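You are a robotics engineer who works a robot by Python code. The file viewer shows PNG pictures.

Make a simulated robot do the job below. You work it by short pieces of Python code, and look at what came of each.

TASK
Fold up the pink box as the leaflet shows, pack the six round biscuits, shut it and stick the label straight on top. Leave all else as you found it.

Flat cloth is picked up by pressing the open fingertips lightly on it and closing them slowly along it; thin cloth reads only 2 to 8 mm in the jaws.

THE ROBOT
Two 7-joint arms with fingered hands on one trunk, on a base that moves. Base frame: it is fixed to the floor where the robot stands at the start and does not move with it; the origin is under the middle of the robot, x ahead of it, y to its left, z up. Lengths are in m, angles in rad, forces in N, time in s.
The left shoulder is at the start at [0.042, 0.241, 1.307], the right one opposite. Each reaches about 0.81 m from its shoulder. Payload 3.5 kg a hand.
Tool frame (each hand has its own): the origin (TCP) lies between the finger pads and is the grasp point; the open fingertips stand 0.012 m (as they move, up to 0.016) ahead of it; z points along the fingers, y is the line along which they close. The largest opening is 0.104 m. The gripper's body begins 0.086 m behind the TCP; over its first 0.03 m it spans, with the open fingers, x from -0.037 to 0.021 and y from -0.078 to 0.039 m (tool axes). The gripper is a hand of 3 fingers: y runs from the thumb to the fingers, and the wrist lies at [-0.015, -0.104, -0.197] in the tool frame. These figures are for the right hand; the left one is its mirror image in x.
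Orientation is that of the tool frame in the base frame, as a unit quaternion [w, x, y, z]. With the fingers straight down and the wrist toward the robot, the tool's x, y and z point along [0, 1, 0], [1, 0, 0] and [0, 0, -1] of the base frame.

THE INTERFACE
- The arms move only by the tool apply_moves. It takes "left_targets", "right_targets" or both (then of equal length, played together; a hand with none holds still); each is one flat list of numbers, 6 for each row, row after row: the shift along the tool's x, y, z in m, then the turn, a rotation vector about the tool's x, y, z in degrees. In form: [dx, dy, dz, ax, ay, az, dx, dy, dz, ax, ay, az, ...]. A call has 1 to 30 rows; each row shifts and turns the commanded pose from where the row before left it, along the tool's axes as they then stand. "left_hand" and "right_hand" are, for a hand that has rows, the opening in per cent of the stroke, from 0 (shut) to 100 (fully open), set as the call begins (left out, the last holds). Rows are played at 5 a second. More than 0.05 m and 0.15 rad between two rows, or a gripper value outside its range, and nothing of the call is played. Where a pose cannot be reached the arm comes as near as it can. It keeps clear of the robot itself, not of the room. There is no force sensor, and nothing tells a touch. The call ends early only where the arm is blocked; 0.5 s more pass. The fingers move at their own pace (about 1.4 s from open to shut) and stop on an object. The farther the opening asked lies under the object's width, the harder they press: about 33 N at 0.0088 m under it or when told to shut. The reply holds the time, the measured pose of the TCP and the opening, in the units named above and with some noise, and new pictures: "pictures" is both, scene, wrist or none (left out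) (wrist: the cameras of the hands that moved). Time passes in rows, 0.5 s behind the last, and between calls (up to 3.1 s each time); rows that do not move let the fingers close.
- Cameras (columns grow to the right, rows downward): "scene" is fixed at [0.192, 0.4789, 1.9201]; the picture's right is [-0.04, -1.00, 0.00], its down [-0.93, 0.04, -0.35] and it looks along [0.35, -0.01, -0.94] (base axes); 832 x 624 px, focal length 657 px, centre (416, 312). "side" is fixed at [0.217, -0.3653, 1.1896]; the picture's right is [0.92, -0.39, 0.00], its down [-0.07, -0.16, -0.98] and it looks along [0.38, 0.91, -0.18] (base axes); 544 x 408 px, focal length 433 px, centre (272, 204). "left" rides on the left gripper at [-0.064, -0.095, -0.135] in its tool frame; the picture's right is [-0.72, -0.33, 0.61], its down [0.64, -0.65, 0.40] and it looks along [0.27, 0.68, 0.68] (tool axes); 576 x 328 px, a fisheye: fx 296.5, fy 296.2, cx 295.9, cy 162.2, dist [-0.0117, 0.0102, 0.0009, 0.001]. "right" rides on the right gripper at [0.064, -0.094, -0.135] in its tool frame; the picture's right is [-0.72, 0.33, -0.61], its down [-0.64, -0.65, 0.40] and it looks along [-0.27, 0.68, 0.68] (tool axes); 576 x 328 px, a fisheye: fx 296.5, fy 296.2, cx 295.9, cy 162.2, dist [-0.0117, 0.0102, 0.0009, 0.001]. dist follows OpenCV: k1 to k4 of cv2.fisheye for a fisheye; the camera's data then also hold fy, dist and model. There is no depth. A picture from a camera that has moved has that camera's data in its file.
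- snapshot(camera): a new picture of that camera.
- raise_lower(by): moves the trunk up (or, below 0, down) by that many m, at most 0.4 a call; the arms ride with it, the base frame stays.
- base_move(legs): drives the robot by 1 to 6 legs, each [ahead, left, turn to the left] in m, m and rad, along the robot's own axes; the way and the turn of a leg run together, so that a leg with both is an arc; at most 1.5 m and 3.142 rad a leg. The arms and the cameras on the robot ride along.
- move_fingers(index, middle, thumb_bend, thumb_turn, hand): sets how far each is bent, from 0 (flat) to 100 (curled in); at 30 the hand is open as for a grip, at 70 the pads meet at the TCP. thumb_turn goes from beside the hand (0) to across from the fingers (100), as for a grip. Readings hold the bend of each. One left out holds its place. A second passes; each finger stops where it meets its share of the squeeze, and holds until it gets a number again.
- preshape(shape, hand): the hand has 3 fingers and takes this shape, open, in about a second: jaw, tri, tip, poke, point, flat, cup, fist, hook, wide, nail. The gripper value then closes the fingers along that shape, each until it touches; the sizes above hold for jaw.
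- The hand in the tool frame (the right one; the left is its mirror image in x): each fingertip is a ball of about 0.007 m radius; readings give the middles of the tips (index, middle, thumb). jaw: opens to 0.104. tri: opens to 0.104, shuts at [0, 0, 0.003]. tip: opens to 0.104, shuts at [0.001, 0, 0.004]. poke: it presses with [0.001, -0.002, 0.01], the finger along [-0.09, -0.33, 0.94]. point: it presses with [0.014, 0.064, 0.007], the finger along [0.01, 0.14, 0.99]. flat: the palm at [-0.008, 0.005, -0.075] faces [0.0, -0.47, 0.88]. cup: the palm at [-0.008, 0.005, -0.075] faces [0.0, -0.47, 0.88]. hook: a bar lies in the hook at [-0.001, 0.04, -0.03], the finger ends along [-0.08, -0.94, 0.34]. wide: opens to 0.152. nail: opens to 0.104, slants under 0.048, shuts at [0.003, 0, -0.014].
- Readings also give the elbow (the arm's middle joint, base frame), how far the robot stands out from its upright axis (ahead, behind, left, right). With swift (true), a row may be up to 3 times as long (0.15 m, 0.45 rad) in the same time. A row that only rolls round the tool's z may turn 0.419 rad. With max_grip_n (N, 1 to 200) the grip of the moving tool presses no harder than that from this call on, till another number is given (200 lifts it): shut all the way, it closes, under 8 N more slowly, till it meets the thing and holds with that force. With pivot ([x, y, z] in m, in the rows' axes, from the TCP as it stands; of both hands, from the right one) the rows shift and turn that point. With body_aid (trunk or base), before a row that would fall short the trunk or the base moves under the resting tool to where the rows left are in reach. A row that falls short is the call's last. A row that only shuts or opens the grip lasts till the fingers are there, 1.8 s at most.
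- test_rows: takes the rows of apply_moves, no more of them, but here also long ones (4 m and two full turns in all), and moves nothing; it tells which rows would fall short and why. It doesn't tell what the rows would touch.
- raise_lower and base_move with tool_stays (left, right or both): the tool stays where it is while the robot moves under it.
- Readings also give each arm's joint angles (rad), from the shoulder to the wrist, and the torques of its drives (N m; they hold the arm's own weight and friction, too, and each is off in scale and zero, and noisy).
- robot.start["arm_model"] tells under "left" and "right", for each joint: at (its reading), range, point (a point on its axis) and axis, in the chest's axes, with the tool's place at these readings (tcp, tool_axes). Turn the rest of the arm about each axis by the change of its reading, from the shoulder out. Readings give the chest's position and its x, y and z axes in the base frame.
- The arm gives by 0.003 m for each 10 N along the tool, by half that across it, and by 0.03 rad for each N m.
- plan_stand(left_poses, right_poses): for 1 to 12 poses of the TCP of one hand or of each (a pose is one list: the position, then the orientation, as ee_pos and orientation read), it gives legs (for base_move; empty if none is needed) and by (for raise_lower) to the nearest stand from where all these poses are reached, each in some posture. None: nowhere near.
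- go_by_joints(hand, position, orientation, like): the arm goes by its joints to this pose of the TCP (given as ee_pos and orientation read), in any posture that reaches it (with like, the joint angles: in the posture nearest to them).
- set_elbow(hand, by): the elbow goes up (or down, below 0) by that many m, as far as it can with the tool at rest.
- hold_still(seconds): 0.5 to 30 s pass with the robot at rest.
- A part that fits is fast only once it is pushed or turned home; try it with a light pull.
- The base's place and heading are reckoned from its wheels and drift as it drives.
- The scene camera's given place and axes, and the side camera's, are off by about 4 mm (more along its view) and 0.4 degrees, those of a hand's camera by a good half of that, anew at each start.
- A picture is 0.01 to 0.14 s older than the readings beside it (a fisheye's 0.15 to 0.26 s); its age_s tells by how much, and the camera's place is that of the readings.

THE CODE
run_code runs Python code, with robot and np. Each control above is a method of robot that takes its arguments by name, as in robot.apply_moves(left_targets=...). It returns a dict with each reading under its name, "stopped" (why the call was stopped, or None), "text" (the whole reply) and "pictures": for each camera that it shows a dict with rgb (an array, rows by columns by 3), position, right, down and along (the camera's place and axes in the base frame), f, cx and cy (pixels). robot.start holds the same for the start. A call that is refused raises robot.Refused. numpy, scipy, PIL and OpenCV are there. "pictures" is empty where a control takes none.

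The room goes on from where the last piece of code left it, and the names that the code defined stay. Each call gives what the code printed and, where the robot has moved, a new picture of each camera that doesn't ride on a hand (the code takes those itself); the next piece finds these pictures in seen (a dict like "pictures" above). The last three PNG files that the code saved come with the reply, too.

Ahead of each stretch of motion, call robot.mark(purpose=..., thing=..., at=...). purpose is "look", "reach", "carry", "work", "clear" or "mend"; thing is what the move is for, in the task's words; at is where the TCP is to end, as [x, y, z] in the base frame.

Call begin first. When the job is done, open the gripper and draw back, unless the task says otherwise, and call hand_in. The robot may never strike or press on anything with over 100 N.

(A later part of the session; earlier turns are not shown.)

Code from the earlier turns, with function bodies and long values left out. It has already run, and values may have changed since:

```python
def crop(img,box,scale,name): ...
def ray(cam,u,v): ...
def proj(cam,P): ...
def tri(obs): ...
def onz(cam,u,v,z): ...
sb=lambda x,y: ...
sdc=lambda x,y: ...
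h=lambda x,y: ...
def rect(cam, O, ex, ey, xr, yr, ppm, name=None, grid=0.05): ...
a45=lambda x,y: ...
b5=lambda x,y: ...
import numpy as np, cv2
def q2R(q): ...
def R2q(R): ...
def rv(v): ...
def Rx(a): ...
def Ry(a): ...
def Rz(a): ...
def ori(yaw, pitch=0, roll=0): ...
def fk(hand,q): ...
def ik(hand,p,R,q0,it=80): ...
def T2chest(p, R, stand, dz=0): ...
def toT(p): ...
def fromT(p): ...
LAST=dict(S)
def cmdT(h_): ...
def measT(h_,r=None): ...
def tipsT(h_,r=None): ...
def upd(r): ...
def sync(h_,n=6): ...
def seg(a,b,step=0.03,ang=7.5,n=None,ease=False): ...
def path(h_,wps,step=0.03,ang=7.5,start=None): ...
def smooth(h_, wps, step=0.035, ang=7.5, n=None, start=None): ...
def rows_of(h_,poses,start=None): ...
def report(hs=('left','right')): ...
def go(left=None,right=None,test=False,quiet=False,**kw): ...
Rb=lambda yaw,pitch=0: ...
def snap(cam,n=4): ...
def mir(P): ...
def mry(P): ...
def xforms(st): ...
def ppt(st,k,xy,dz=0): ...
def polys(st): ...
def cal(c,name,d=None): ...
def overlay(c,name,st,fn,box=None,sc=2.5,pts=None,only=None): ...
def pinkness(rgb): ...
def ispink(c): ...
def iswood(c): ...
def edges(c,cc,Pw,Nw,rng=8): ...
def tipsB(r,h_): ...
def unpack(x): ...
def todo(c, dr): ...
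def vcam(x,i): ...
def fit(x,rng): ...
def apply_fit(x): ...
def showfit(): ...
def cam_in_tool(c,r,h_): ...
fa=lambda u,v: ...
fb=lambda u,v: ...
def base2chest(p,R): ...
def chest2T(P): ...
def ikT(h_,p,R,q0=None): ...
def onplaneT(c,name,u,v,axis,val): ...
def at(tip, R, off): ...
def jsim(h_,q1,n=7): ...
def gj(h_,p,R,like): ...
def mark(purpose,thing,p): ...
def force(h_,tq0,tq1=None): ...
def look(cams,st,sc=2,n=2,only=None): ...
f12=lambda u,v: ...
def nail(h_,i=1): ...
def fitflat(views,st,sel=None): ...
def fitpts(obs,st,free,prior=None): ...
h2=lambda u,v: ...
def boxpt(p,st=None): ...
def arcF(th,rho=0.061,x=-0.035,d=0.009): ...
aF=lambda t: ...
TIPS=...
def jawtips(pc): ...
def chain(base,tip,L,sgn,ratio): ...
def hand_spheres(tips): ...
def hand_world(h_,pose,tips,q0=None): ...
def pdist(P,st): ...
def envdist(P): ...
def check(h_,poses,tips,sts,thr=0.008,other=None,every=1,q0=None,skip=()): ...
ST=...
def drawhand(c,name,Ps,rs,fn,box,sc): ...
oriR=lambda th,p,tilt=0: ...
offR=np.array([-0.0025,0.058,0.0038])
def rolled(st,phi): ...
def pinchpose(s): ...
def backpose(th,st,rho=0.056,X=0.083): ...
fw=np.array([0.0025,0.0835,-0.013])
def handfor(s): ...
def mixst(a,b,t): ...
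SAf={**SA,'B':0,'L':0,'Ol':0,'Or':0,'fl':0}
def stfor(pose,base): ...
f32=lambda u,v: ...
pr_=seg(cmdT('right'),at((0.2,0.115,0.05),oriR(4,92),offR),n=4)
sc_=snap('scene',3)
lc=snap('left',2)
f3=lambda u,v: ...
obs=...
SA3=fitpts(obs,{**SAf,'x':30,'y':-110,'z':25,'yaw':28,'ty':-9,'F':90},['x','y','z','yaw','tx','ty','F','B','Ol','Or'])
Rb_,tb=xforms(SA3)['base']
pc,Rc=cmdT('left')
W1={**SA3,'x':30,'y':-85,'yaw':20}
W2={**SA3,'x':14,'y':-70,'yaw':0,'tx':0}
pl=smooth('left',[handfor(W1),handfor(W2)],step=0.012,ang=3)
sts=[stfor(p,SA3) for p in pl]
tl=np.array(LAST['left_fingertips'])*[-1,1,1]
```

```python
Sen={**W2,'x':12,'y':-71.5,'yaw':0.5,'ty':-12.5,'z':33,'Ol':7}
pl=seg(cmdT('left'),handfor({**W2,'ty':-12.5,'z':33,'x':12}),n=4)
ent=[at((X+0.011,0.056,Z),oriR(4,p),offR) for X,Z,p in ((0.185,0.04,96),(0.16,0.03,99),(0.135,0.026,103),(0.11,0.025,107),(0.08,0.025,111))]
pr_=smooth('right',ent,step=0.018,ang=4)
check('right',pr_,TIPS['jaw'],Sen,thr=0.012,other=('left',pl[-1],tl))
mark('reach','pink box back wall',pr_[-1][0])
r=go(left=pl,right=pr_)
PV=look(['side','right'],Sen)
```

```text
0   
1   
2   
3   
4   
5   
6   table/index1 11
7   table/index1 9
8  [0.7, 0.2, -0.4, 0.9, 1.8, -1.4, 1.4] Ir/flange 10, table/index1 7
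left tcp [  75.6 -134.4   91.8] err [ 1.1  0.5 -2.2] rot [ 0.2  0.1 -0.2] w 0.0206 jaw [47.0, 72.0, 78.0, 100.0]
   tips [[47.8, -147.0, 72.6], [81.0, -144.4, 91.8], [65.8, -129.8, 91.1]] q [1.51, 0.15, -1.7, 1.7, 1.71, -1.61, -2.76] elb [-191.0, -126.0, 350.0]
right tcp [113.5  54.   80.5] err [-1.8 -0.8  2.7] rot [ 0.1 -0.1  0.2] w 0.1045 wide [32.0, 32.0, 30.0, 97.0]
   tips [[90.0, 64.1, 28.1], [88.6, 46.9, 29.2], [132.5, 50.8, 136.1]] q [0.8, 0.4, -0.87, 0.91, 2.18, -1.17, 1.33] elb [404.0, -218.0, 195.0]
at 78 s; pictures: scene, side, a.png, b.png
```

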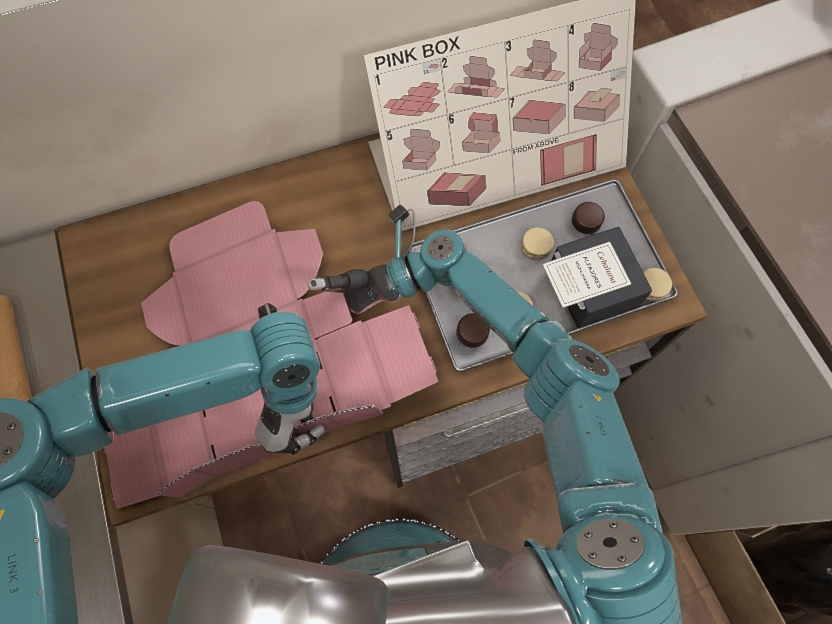

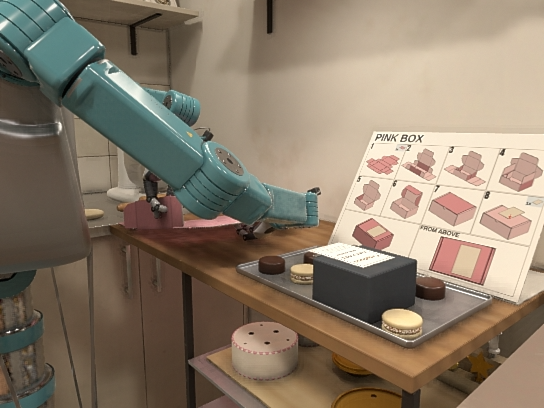

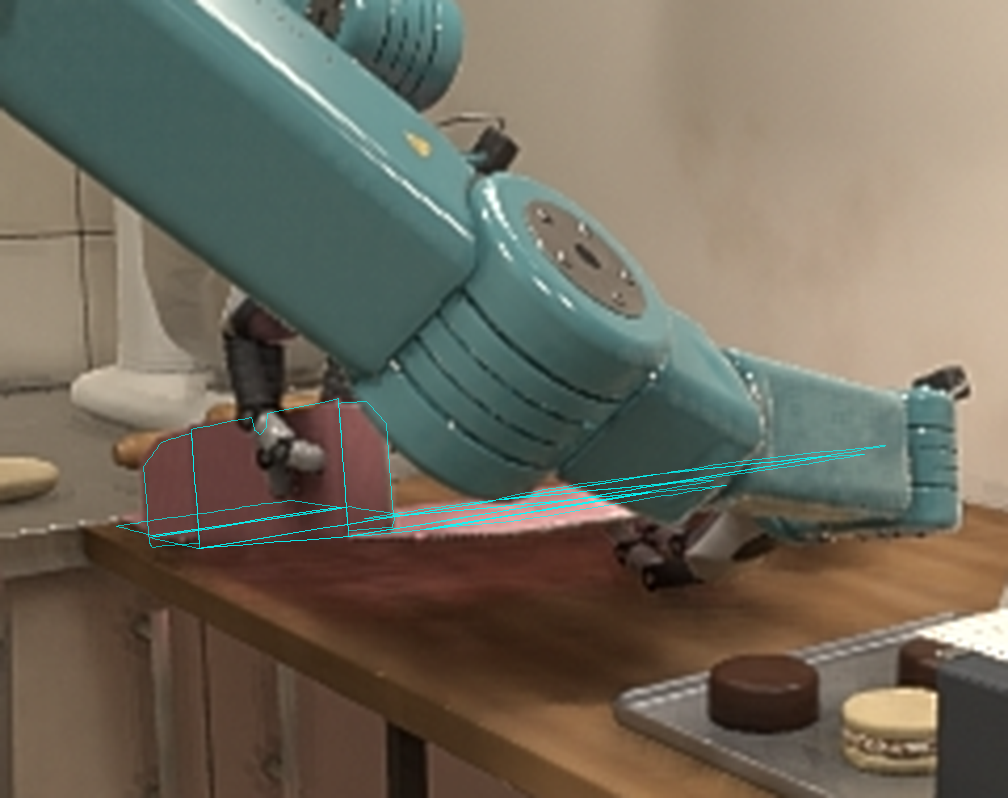

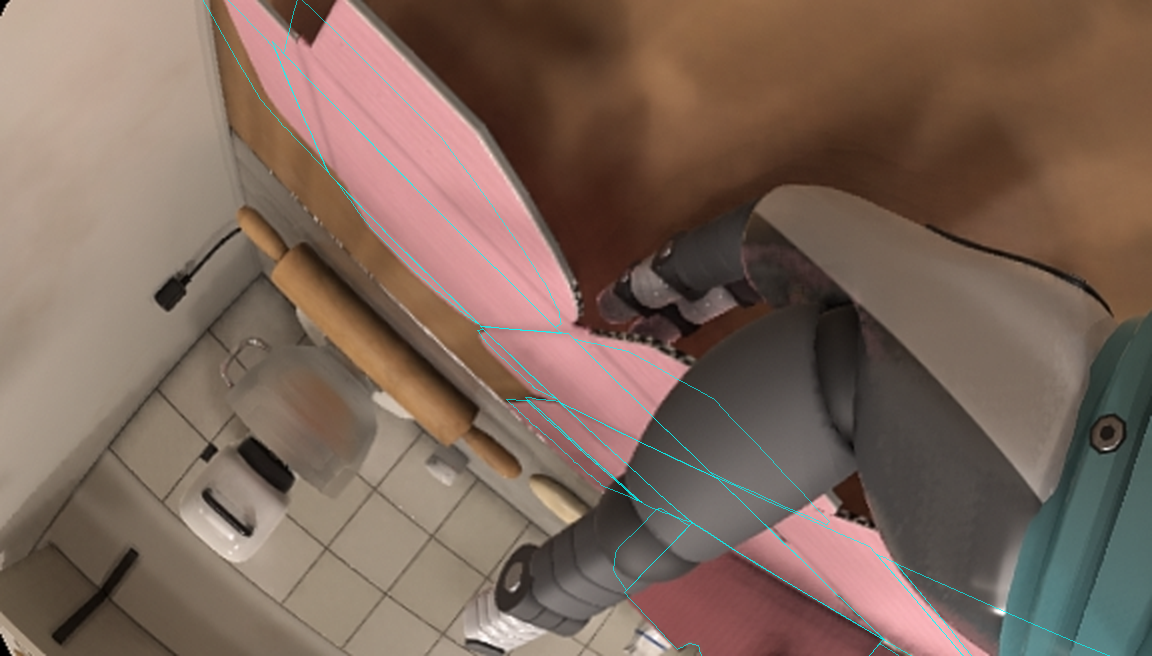

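```python
Sd={**W2,'ty':-7.8,'z':18.5,'x':14}
pl=seg(cmdT('left'),handfor(Sd),n=4)
mark('carry','pink box blank',pl[-1][0])
r=go(left=pl)
mark('clear','pink box front wall',pl[-1][0]+[0,0,0.06])
r=upd(robot.preshape(shape='wide',hand='left'));report()
Sd.update(F=78,Ol=4)
PV=look(['scene','left'],Sd)
```

```text
left tcp [  80.9 -135.3   75. ] err [-0.4 -0.4  0.8] rot [-0.1 -0.3  0.2] w 0.0206 jaw [47.0, 72.0, 78.0, 100.0]
   tips [[51.7, -148.1, 58.0], [86.3, -145.2, 74.6], [71.0, -130.8, 75.0]] q [1.5, 0.06, -1.76, 1.61, 1.72, -1.63, -2.76] elb [-164.0, -129.0, 349.0]
left tcp [  82.  -135.4   75. ] err [ 0.7 -0.5  0.8] rot [0.2 0.1 0.2] w 0.1464 wide [15.0, 19.0, 0.0, 100.0]
   tips [[6.9, -165.5, 63.1], [16.4, -179.9, 63.0], [145.0, -100.4, 108.1]] q [1.5, 0.05, -1.76, 1.6, 1.72, -1.63, -2.75] elb [-164.0, -128.0, 348.0]
right tcp [112.   53.6  80.5] err [-3.3 -1.2  2.7] rot [-0.1  0.   0.1] w 0.1002 wide [33.0, 31.0, 30.0, 97.0]
   tips [[88.7, 62.0, 28.2], [87.8, 46.8, 27.9], [131.1, 50.5, 136.1]] q [0.8, 0.4, -0.87, 0.92, 2.18, -1.17, 1.34] elb [404.0, -220.0, 198.0]
at 80 s; pictures: scene, side, a.png, b.png
```

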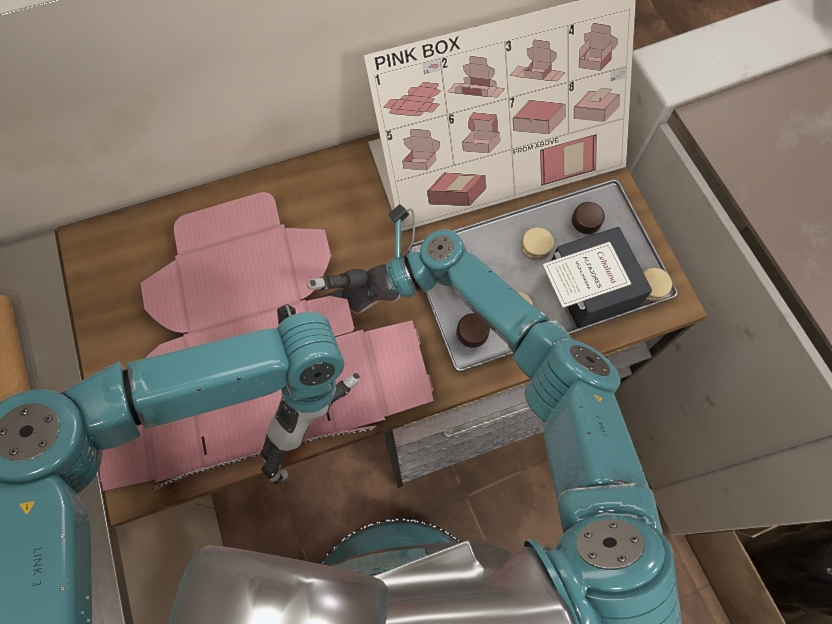

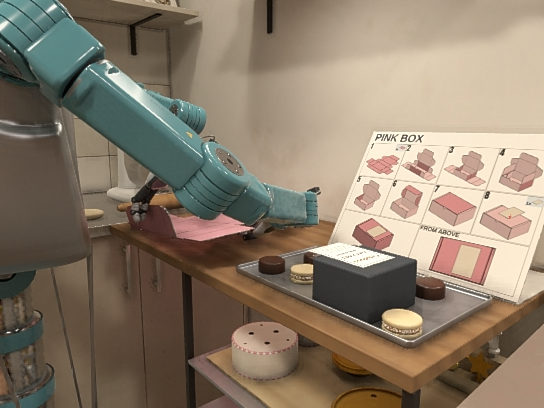

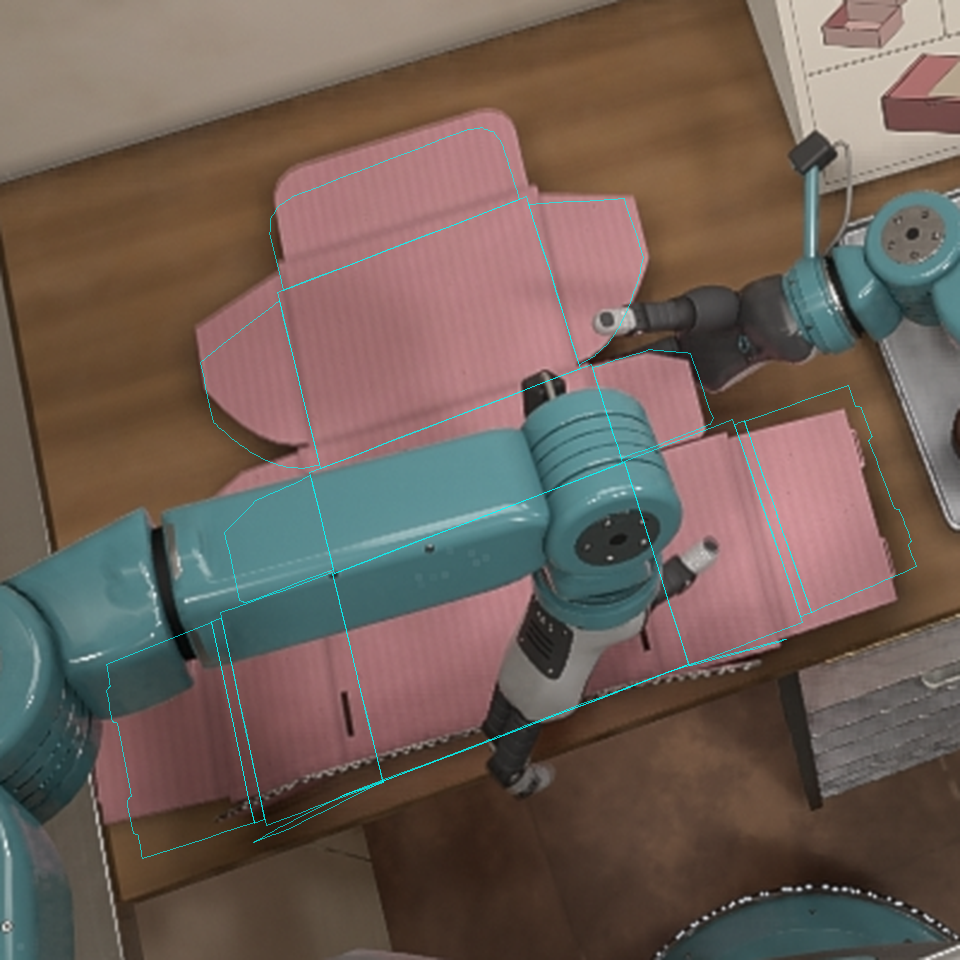

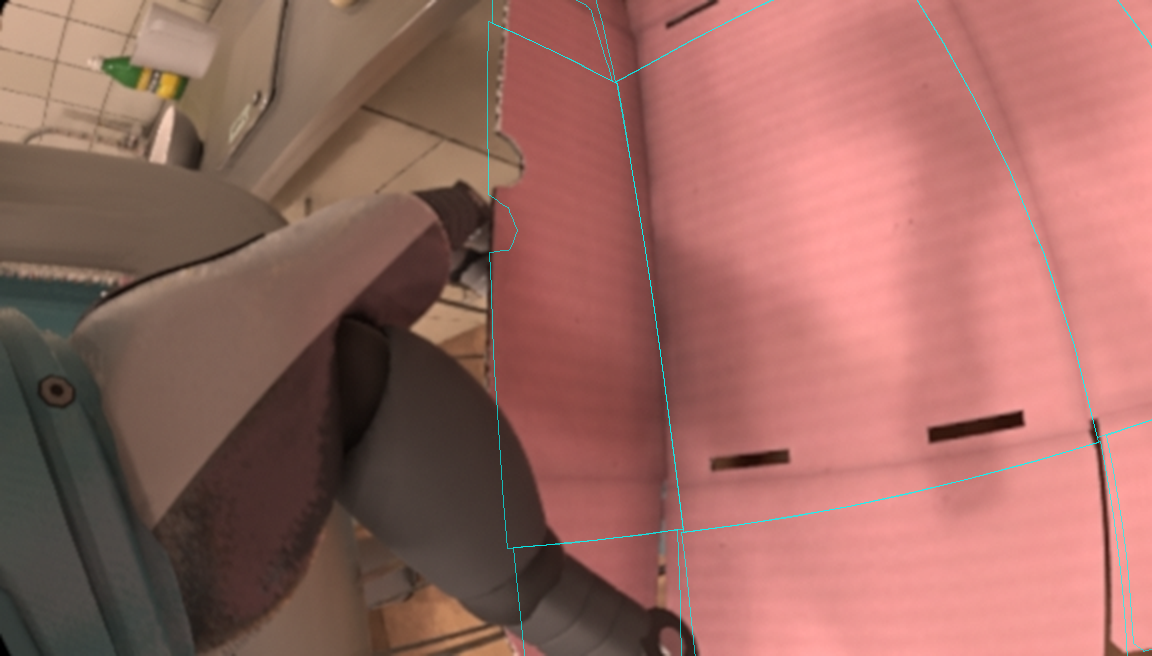

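```python
fs=lambda u,v:(60+u/2.4-.5,150+v/2.4-.5)
sc_=PV['scene'];lc=PV['left']
obs=[(sc_,'scene',k,xy,fs(*uv)) for k,xy,uv in [('Ir',(255.6,63.8),(844,410)),('Ir',(255.6,-63.8),(896,600)),('fr',(156.8,250),(633,195)),('fr',(156.8,203),(649,260)),('L',(93,279),(536,186)),('fl',(-156.8,250),(194,328)),('base',(-97,-22),(343,692)),('base',(-97,-51),(351,735)),('eBr',(165.7,124.7),(690,356)),('Il',(-255.6,-63.8),(107,821))]]
obs+=[(lc,'left',k,xy,h2(*uv)) for k,xy,uv in [('base',(-97,-51),(667,25)),('base',(97,-51),(711,464)),('base',(97,51),(1023,418)),('F',(-11,-142.7),(497,134)),('F',(11,-142.7),(496,188))]]
SB=fitpts(obs,{**Sd,'yaw':-4,'x':5,'y':-62},['x','y','z','yaw','tx','ty','F','B','Ol'])
Rb_,tb=xforms(SB)['B'];print('R tips in wall frame',((tipsT('right')-tb)@Rb_*1000).round(1))
ST={**ST,'x':SB['x'],'y':SB['y'],'yaw':SB['yaw'],'F':78}
RLh=Rz(ST['yaw'])@Rx(12)@ori(-85,-1)
holdL=lambda z,X=-0.045,Y=-0.026:at(boxpt((X,Y,z)),RLh,fw)
pl=smooth('left',[(cmdT('left')[0]+[-0.01,0.0,0.06],ori(-225,-12)),((-0.02,-0.11,0.14),ori(-165,-5)),((-0.10,-0.10,0.10),Rx(6)@ori(-105,0)),holdL(0.03)],step=0.035,ang=8)
print(len(pl));ql=check('left',pl,TIPS['wide'],SB,thr=0.012,other=('right',cmdT('right'),TIPS['jaw']),every=2)
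```

```text
{'x': 1.0, 'y': -64.2, 'z': 24.5, 'yaw': -4.5, 'tx': 4.0, 'ty': -7.5, 'F': 82.7, 'B': -1.8, 'Ol': 3.0} res [-0.  -0.6  0.4  0.5  0.6  0.2  0.1 -1.   0.2 -0.6  1.  -1.2 -0.2 -0.8 -0.3  0.1 -0.8  2.  -0.   1.1 -0.8  1.3  0.7  0.1  0.2 -0.7  0.3 -0.6 -0.6  0.2]
R tips in wall frame [[ 76.1 133.1 -13.6]
 [ 76.5 117.9 -13.4]
 [133.1 129.3  87.9]]
21
0   
2   
4   
6   
8   
10   
12   
14   
16   
18   
20  [0.7, 1.1, -1.1, 2.0, 1.4, -0.8, -0.9] base/index3 5
at 80 s; pictures: none, as the robot has not moved
```

```python
mark('reach','pink box base',holdL(0.03)[0])
r=go(left=pl,quiet=True)
tqL=np.array(LAST['left_joint torques']);print(LAST['left_fingertips'])
mark('work','hold pink box base',holdL(-0.002)[0])
r=go(left=seg(cmdT('left'),holdL(-0.002),n=5))
print(force('left',tqL));report(('right',))
ST['B']=35
PV=look(['scene','left'],ST)
```

```text
[[-0.0053, 0.0821, -0.0142], [0.0117, 0.083, -0.0129], [0.0001, -0.0834, -0.0146]]
left tcp [-128.3  -84.4   -5.8] err [1.1 2.9 9.5] rot [ 0.9 -1.3  0.2] w 0.1519 wide [14.0, 15.0, 0.0, 100.0]
   tips [[-44.8, -92.6, 9.4], [-45.5, -74.7, 13.6], [-212.0, -87.6, 7.4]] q [1.23, 1.06, -1.81, 1.92, 1.59, -0.47, -0.97] elb [-423.0, -267.0, 321.0]
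[  3.    1.3 -23.2]
right tcp [113.6  52.4  79.9] err [-1.8 -2.4  2.1] rot [ 0.2 -0.2  0. ] w 0.1007 wide [35.0, 31.0, 33.0, 97.0]
   tips [[91.5, 62.5, 32.6], [89.3, 46.1, 26.7], [132.4, 49.0, 135.5]] q [0.8, 0.4, -0.87, 0.9, 2.18, -1.17, 1.33] elb [402.0, -220.0, 197.0]
at 89 s; pictures: scene, side, a.png, b.png
```

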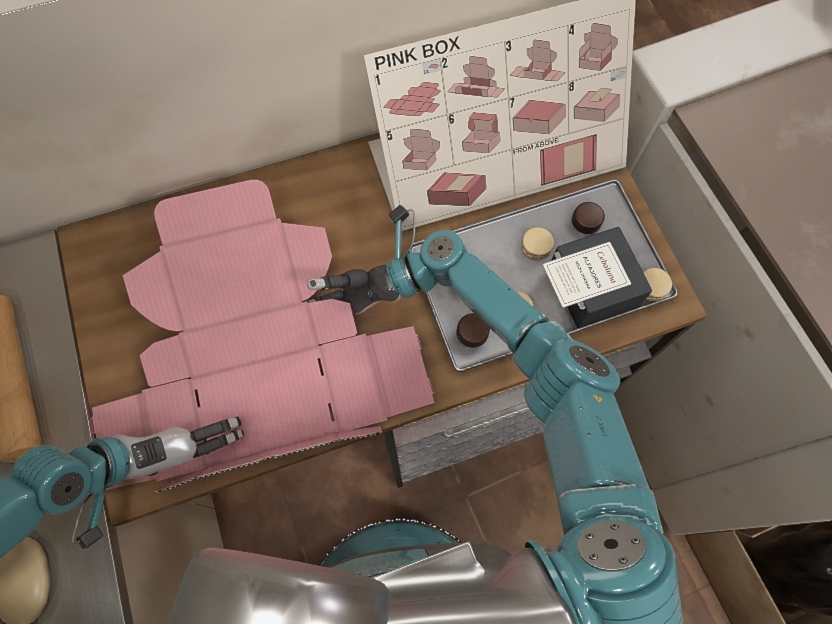

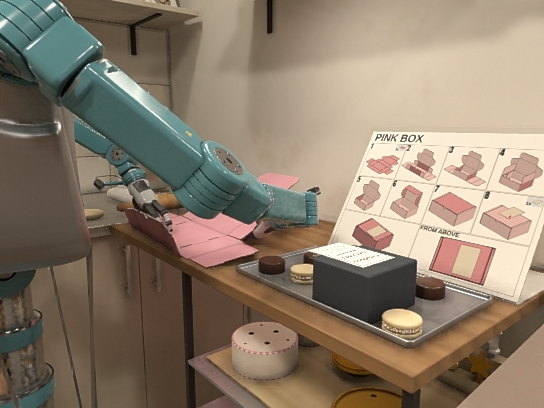

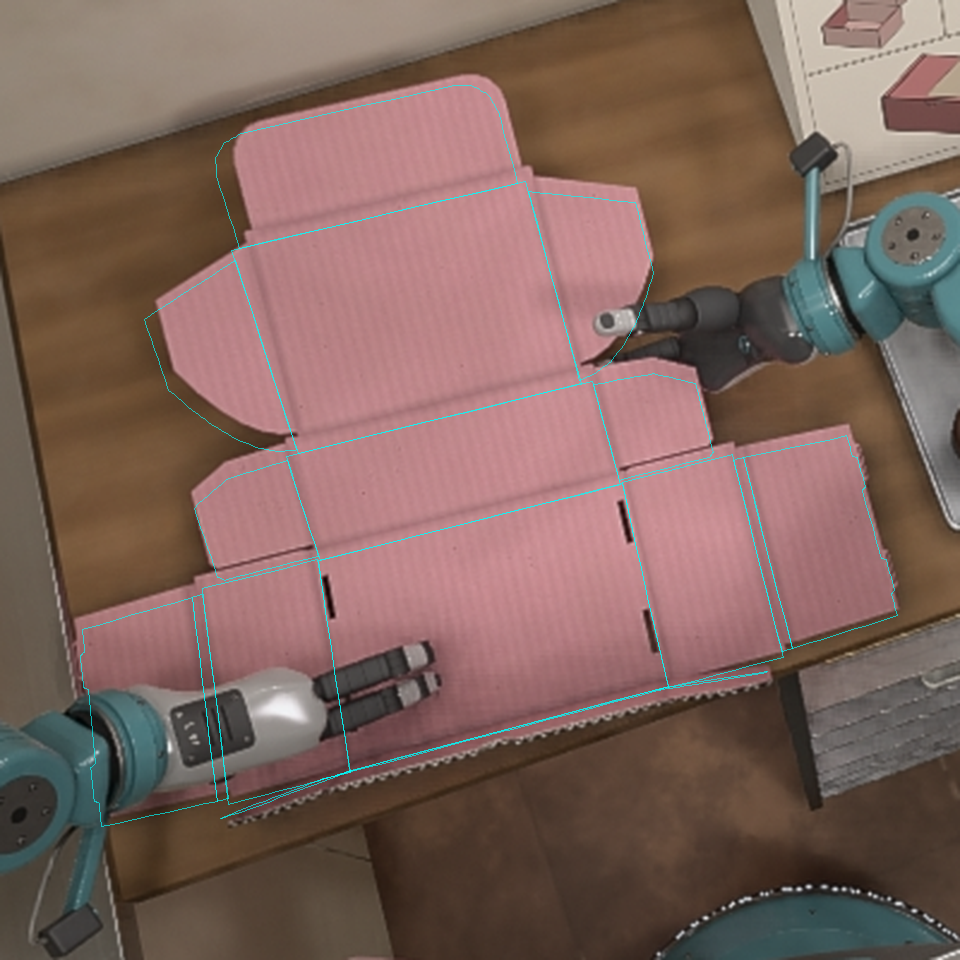

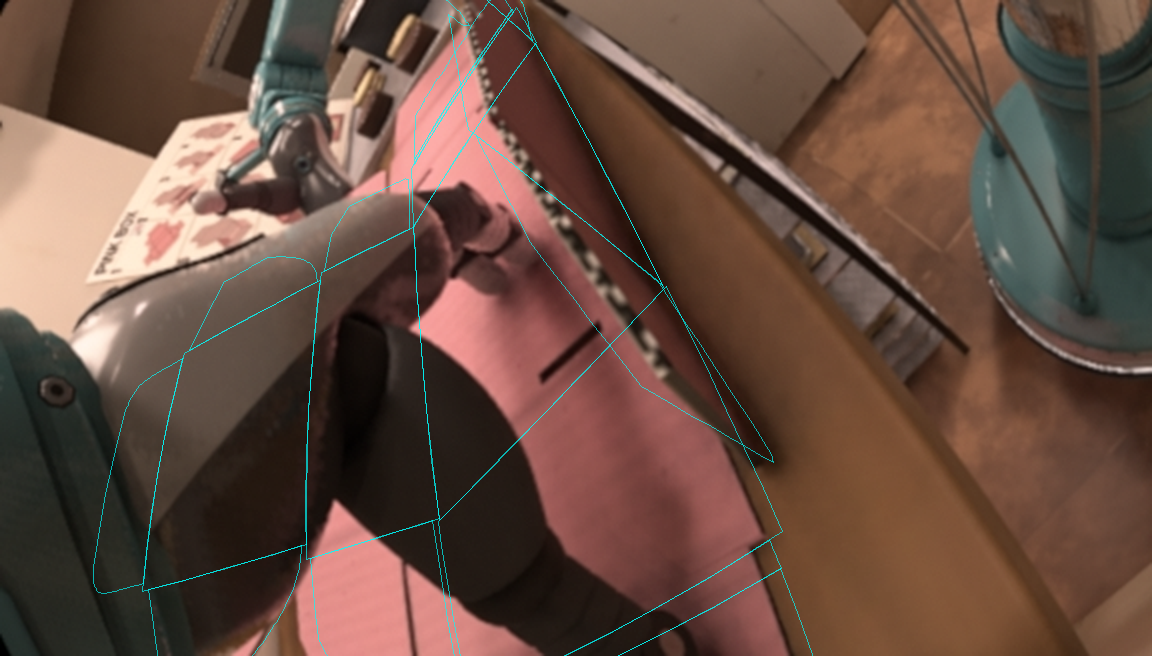

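```python
sc_=PV['scene'];lc=PV['left']
obs=[(sc_,'scene',k,xy,fs(*uv)) for k,xy,uv in [('Ir',(255.6,63.8),(849,425)),('Ir',(255.6,-63.8),(898,612)),('base',(97,51),(622,501)),('base',(97,-51),(655,652)),('base',(-97,51),(326,575)),('fr',(156.8,250),(637,187)),('L',(93,279),(531,166)),('L',(-93,279),(245,232)),('fl',(-156.8,250),(155,301)),('eBl',(-165.7,124.7),(191,492)),('eBr',(165.7,124.7),(697,367)),('Il',(-255.6,63.8),(74,619)),('eFl',(-165.7,-124.7),(229,826))]]
obs+=[(lc,'left',k,xy,h2(*uv)) for k,xy,uv in [('base',(-97,-51),(601,325)),('base',(-97,-22),(541,379)),('Ol',(-177.7,-70.8),(750,544)),('eFl',(-165.7,-124.7),(664,385))]]
sd_=snap('side',3);crop(sd_['rgb'],(110,160,330,290),5,'a.png')
SB=fitpts(obs,{**ST},['x','y','z','yaw','tx','ty','F','B','L','eBr'])
print(ppt(SB,'base',(100,70)),ppt(SB,'base',(-100,70)),ppt(SB,'base',(100,-70)),ppt(SB,'base',(-100,-70)))
overlay(sd_,'side',SB,'a.png',box=(110,160,330,290),sc=5);
```

```text
{'x': 3.3, 'y': -59.9, 'z': 7.7, 'yaw': -5.2, 'tx': 4.5, 'ty': -0.6, 'F': 73.0, 'B': 30.1, 'L': -13.9, 'eBr': -8.1} res [ 0.5  0.4  0.3 -0.3 -0.4  0.1 -0.4  0.3  0.5 -0.7  0.6  0.3  0.1  0.1 -0.2 -0.1  0.1 -0.9 -0.2  0.2 -0.5  0.5  1.9 -1.9 -2.3 -1.8 -1.6  1.3 -1.2  1.9  3.
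 -0.7 -0.1 -1.3]
[0.1092 0.0005 0.0142] [-0.09    0.0187  0.0121] [ 0.0966 -0.1385  0.0033] [-0.1026 -0.1203  0.0012]
at 90 s; pictures: a.png
```

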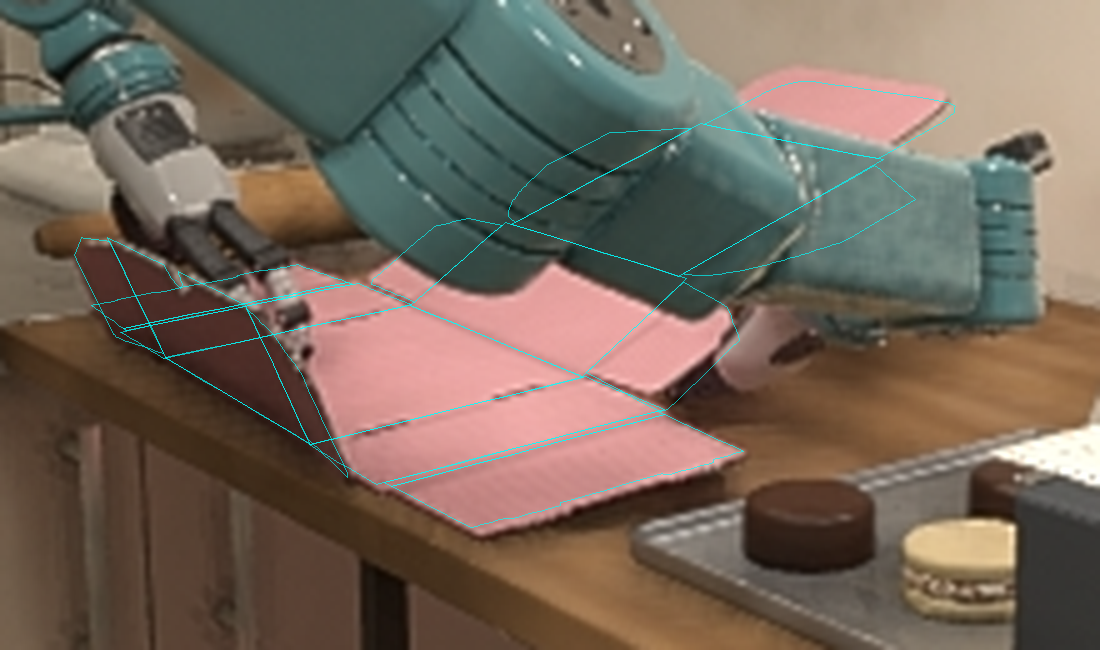

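```python
ST.update(x=3,y=-60.5,yaw=-5.2)
def backpose(th,st,rho=0.056,X=0.078,zh=0):
    s=dict(st);s['B']=th;s['z']=zh*1000
    thh=np.interp(th,[33,60,90,135],[6,42,75,105]);p=np.interp(th,[33,60,90,135],[111,122,138,145]);tl=np.interp(th,[33,60,90,135],[3,16,26,24])
    return at(ppt(s,'B',(X*1000,70+rho*1000),-8.3),Rz(st['yaw'])@oriR(thh,p,tl),offR),s
ths=[38,43,48,53,58,63,68,73,78,83,88,93]
bp=[backpose(t,ST,np.interp(t,[35,93],[0.058,0.054]),zh=np.interp(t,[30,60,93],[0.010,0.009,0.002])) for t in ths]
pr_=seg(cmdT('right'),bp[0][0],n=2)+[b[0] for b in bp[1:]]
check('right',[b[0] for b in bp],TIPS['jaw'],[b[1] for b in bp],every=2)
pl=seg(cmdT('left'),at(boxpt((-0.045,-0.022,-0.006)),Rz(-4.5)@Rx(12)@ori(-85,-1.7),fw),n=2)
mark('work','fold pink box back wall',pr_[-1][0])
r=go(left=pl,right=pr_)
print(force('left',tqL))
ST['B']=93
PV=look(['scene','side','right'],ST)
```

```text
0   B/middle2 -4, L/index3 6, eBr/middle2 -3
2   B/middle3 -3, L/index3 6, eBr/middle2 -0
4   B/middle3 -3, L/index3 6, eBr/middle2 1
6   B/middle3 -3, L/index3 7, eBr/middle2 3
8   B/middle3 -2, L/index3 7, eBr/middle2 5
10   B/middle3 -2, L/index3 8, eBr/middle2 6
11  [0.8, 0.3, -0.7, 1.0, 1.9, -1.5, 0.3] B/middle3 -2, eBr/middle2 7
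left tcp [-123.4  -80.2   -7.9] err [ 4.  -1.  10.4] rot [ 0.5 -1.3 -0.1] w 0.1519 wide [14.0, 16.0, 0.0, 100.0]
   tips [[-39.8, -88.6, 6.4], [-41.0, -70.3, 8.4], [-207.3, -85.1, 5.7]] q [1.24, 1.03, -1.8, 1.9, 1.58, -0.48, -0.96] elb [-422.0, -263.0, 320.0]
right tcp [124.6 -26.9  87.6] err [-0.3 -1.3  1.5] rot [ 0.3  0.3 -0. ] w 0.1003 wide [38.0, 31.0, 33.0, 97.0]
   tips [[89.4, 0.6, 68.8], [89.6, 4.3, 51.0], [159.4, -65.7, 115.0]] q [0.84, 0.4, -0.84, 0.98, 2.01, -1.39, 0.24] elb [405.0, -210.0, 205.0]
[  1.7   6.8 -24.9]
at 93 s; pictures: scene, side, a.png, b.png, c.png
```

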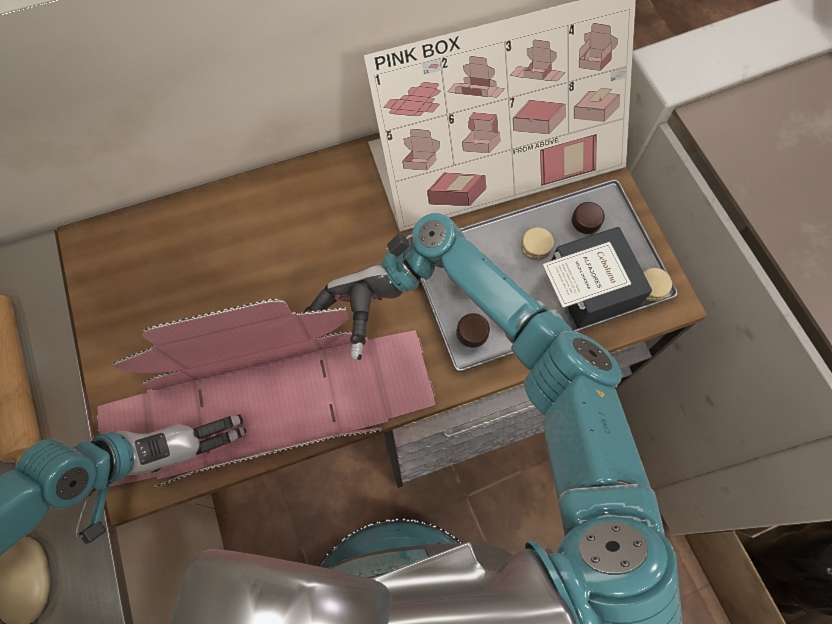

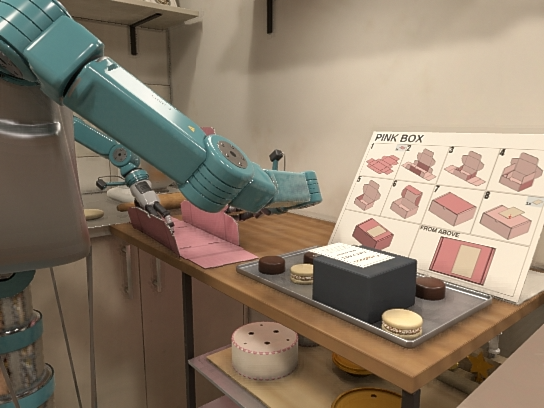

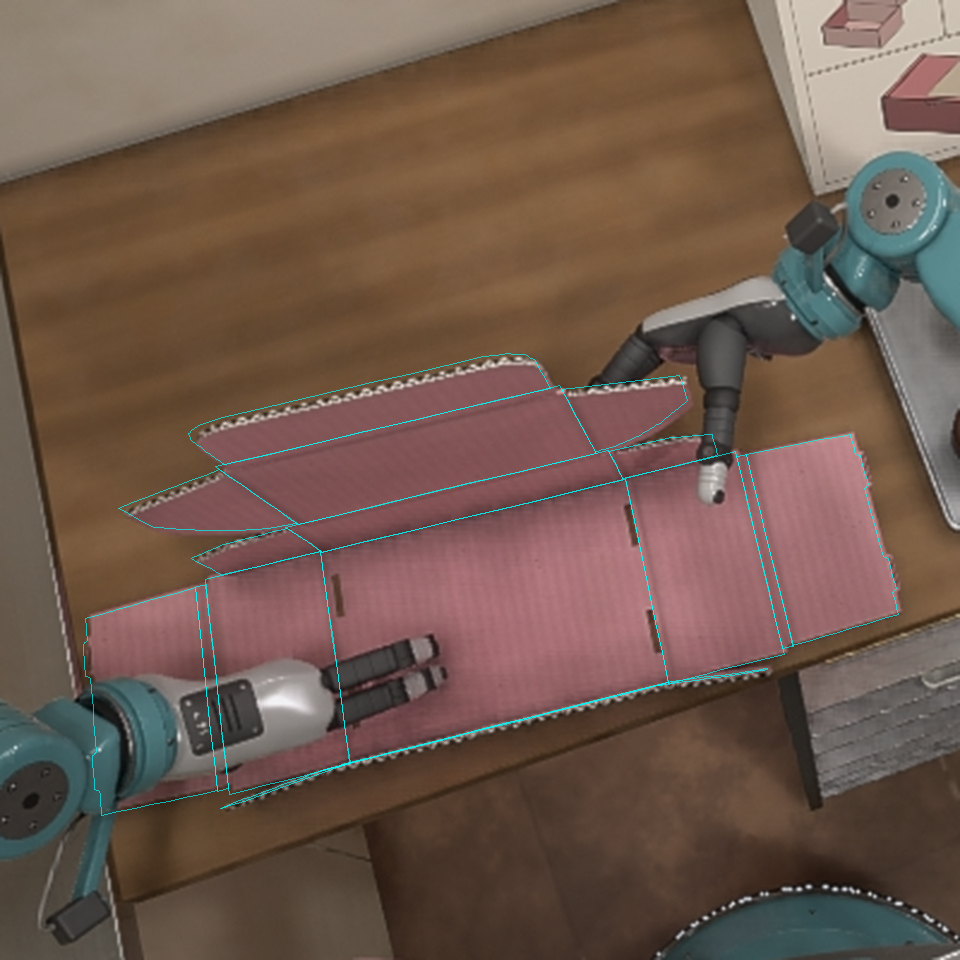

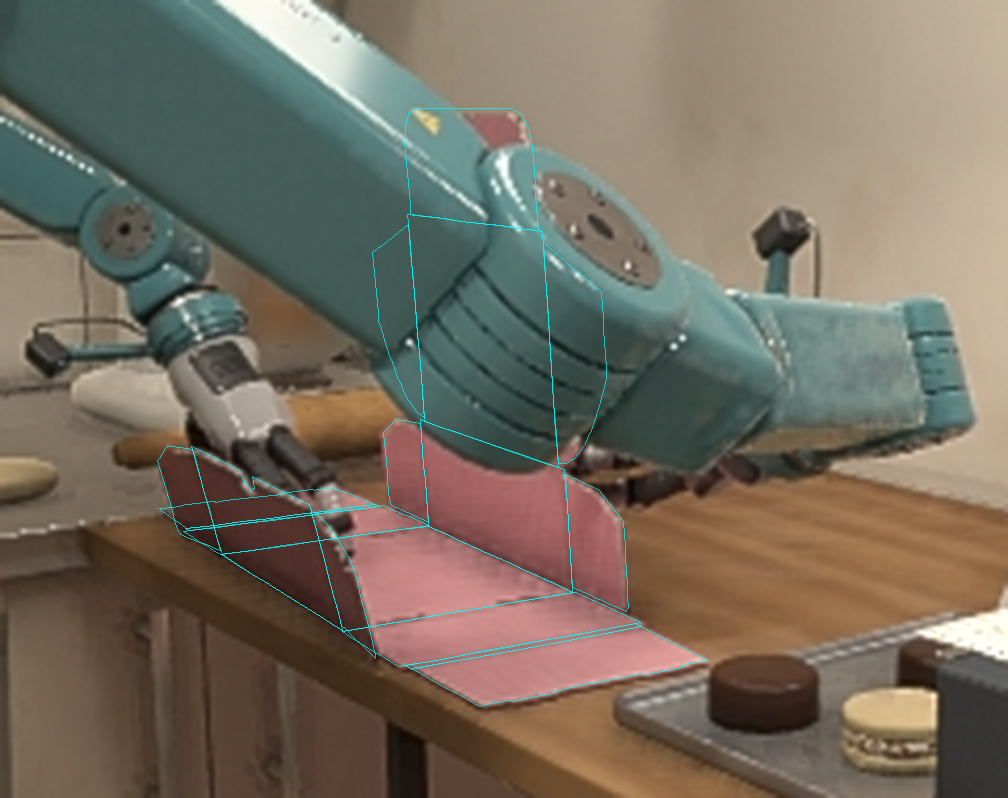

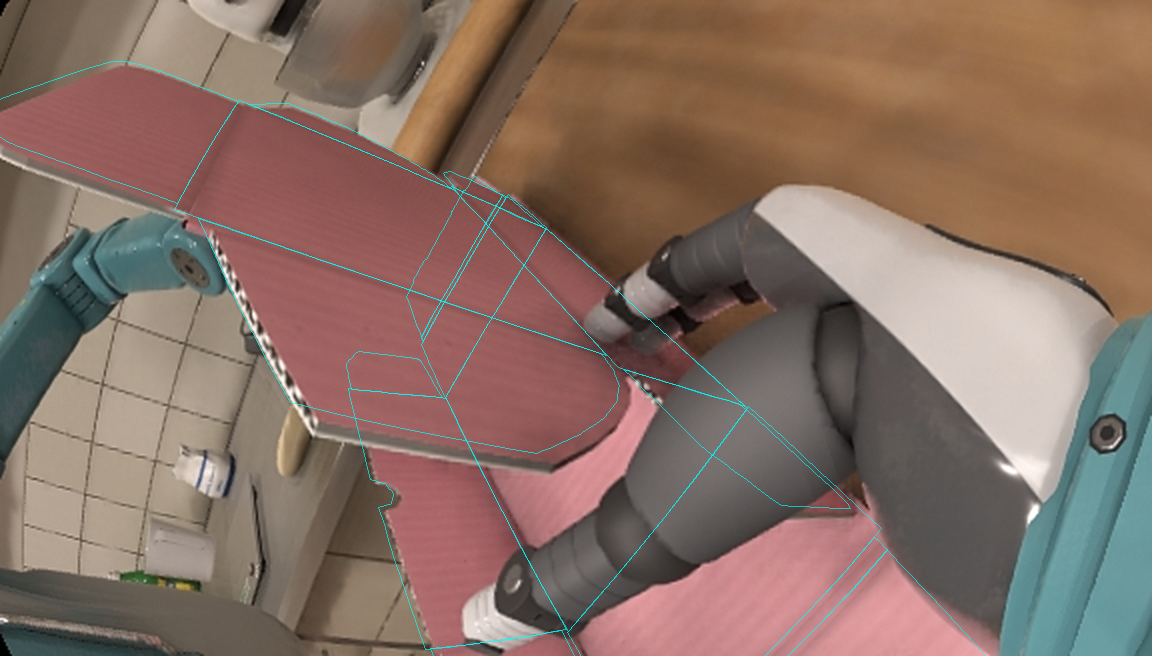

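```python
ST.update(x=4.5,y=-60.5)
ths=[99,105,111,117,123,128,133,137,139]
bp=[backpose(t,ST,np.interp(t,[93,139],[0.053,0.050])) for t in ths]
mark('work','fold pink box back wall',bp[-1][0][0])
r=go(right=[b[0] for b in bp])
ST['B']=135
PV=look(['scene','side','left'],ST)
```

```text
right tcp [125.9 -68.1  57.5] err [-0.7  0.7  4.5] rot [ 1.1  0.4 -0.1] w 0.1044 wide [31.0, 29.0, 30.0, 97.0]
   tips [[81.6, -30.8, 52.7], [86.6, -25.8, 38.2], [164.7, -111.5, 66.1]] q [0.67, 0.53, -0.8, 1.35, 1.87, -1.19, -0.03] elb [443.0, -257.0, 181.0]
at 95 s; pictures: scene, side, a.png, b.png, c.png
```

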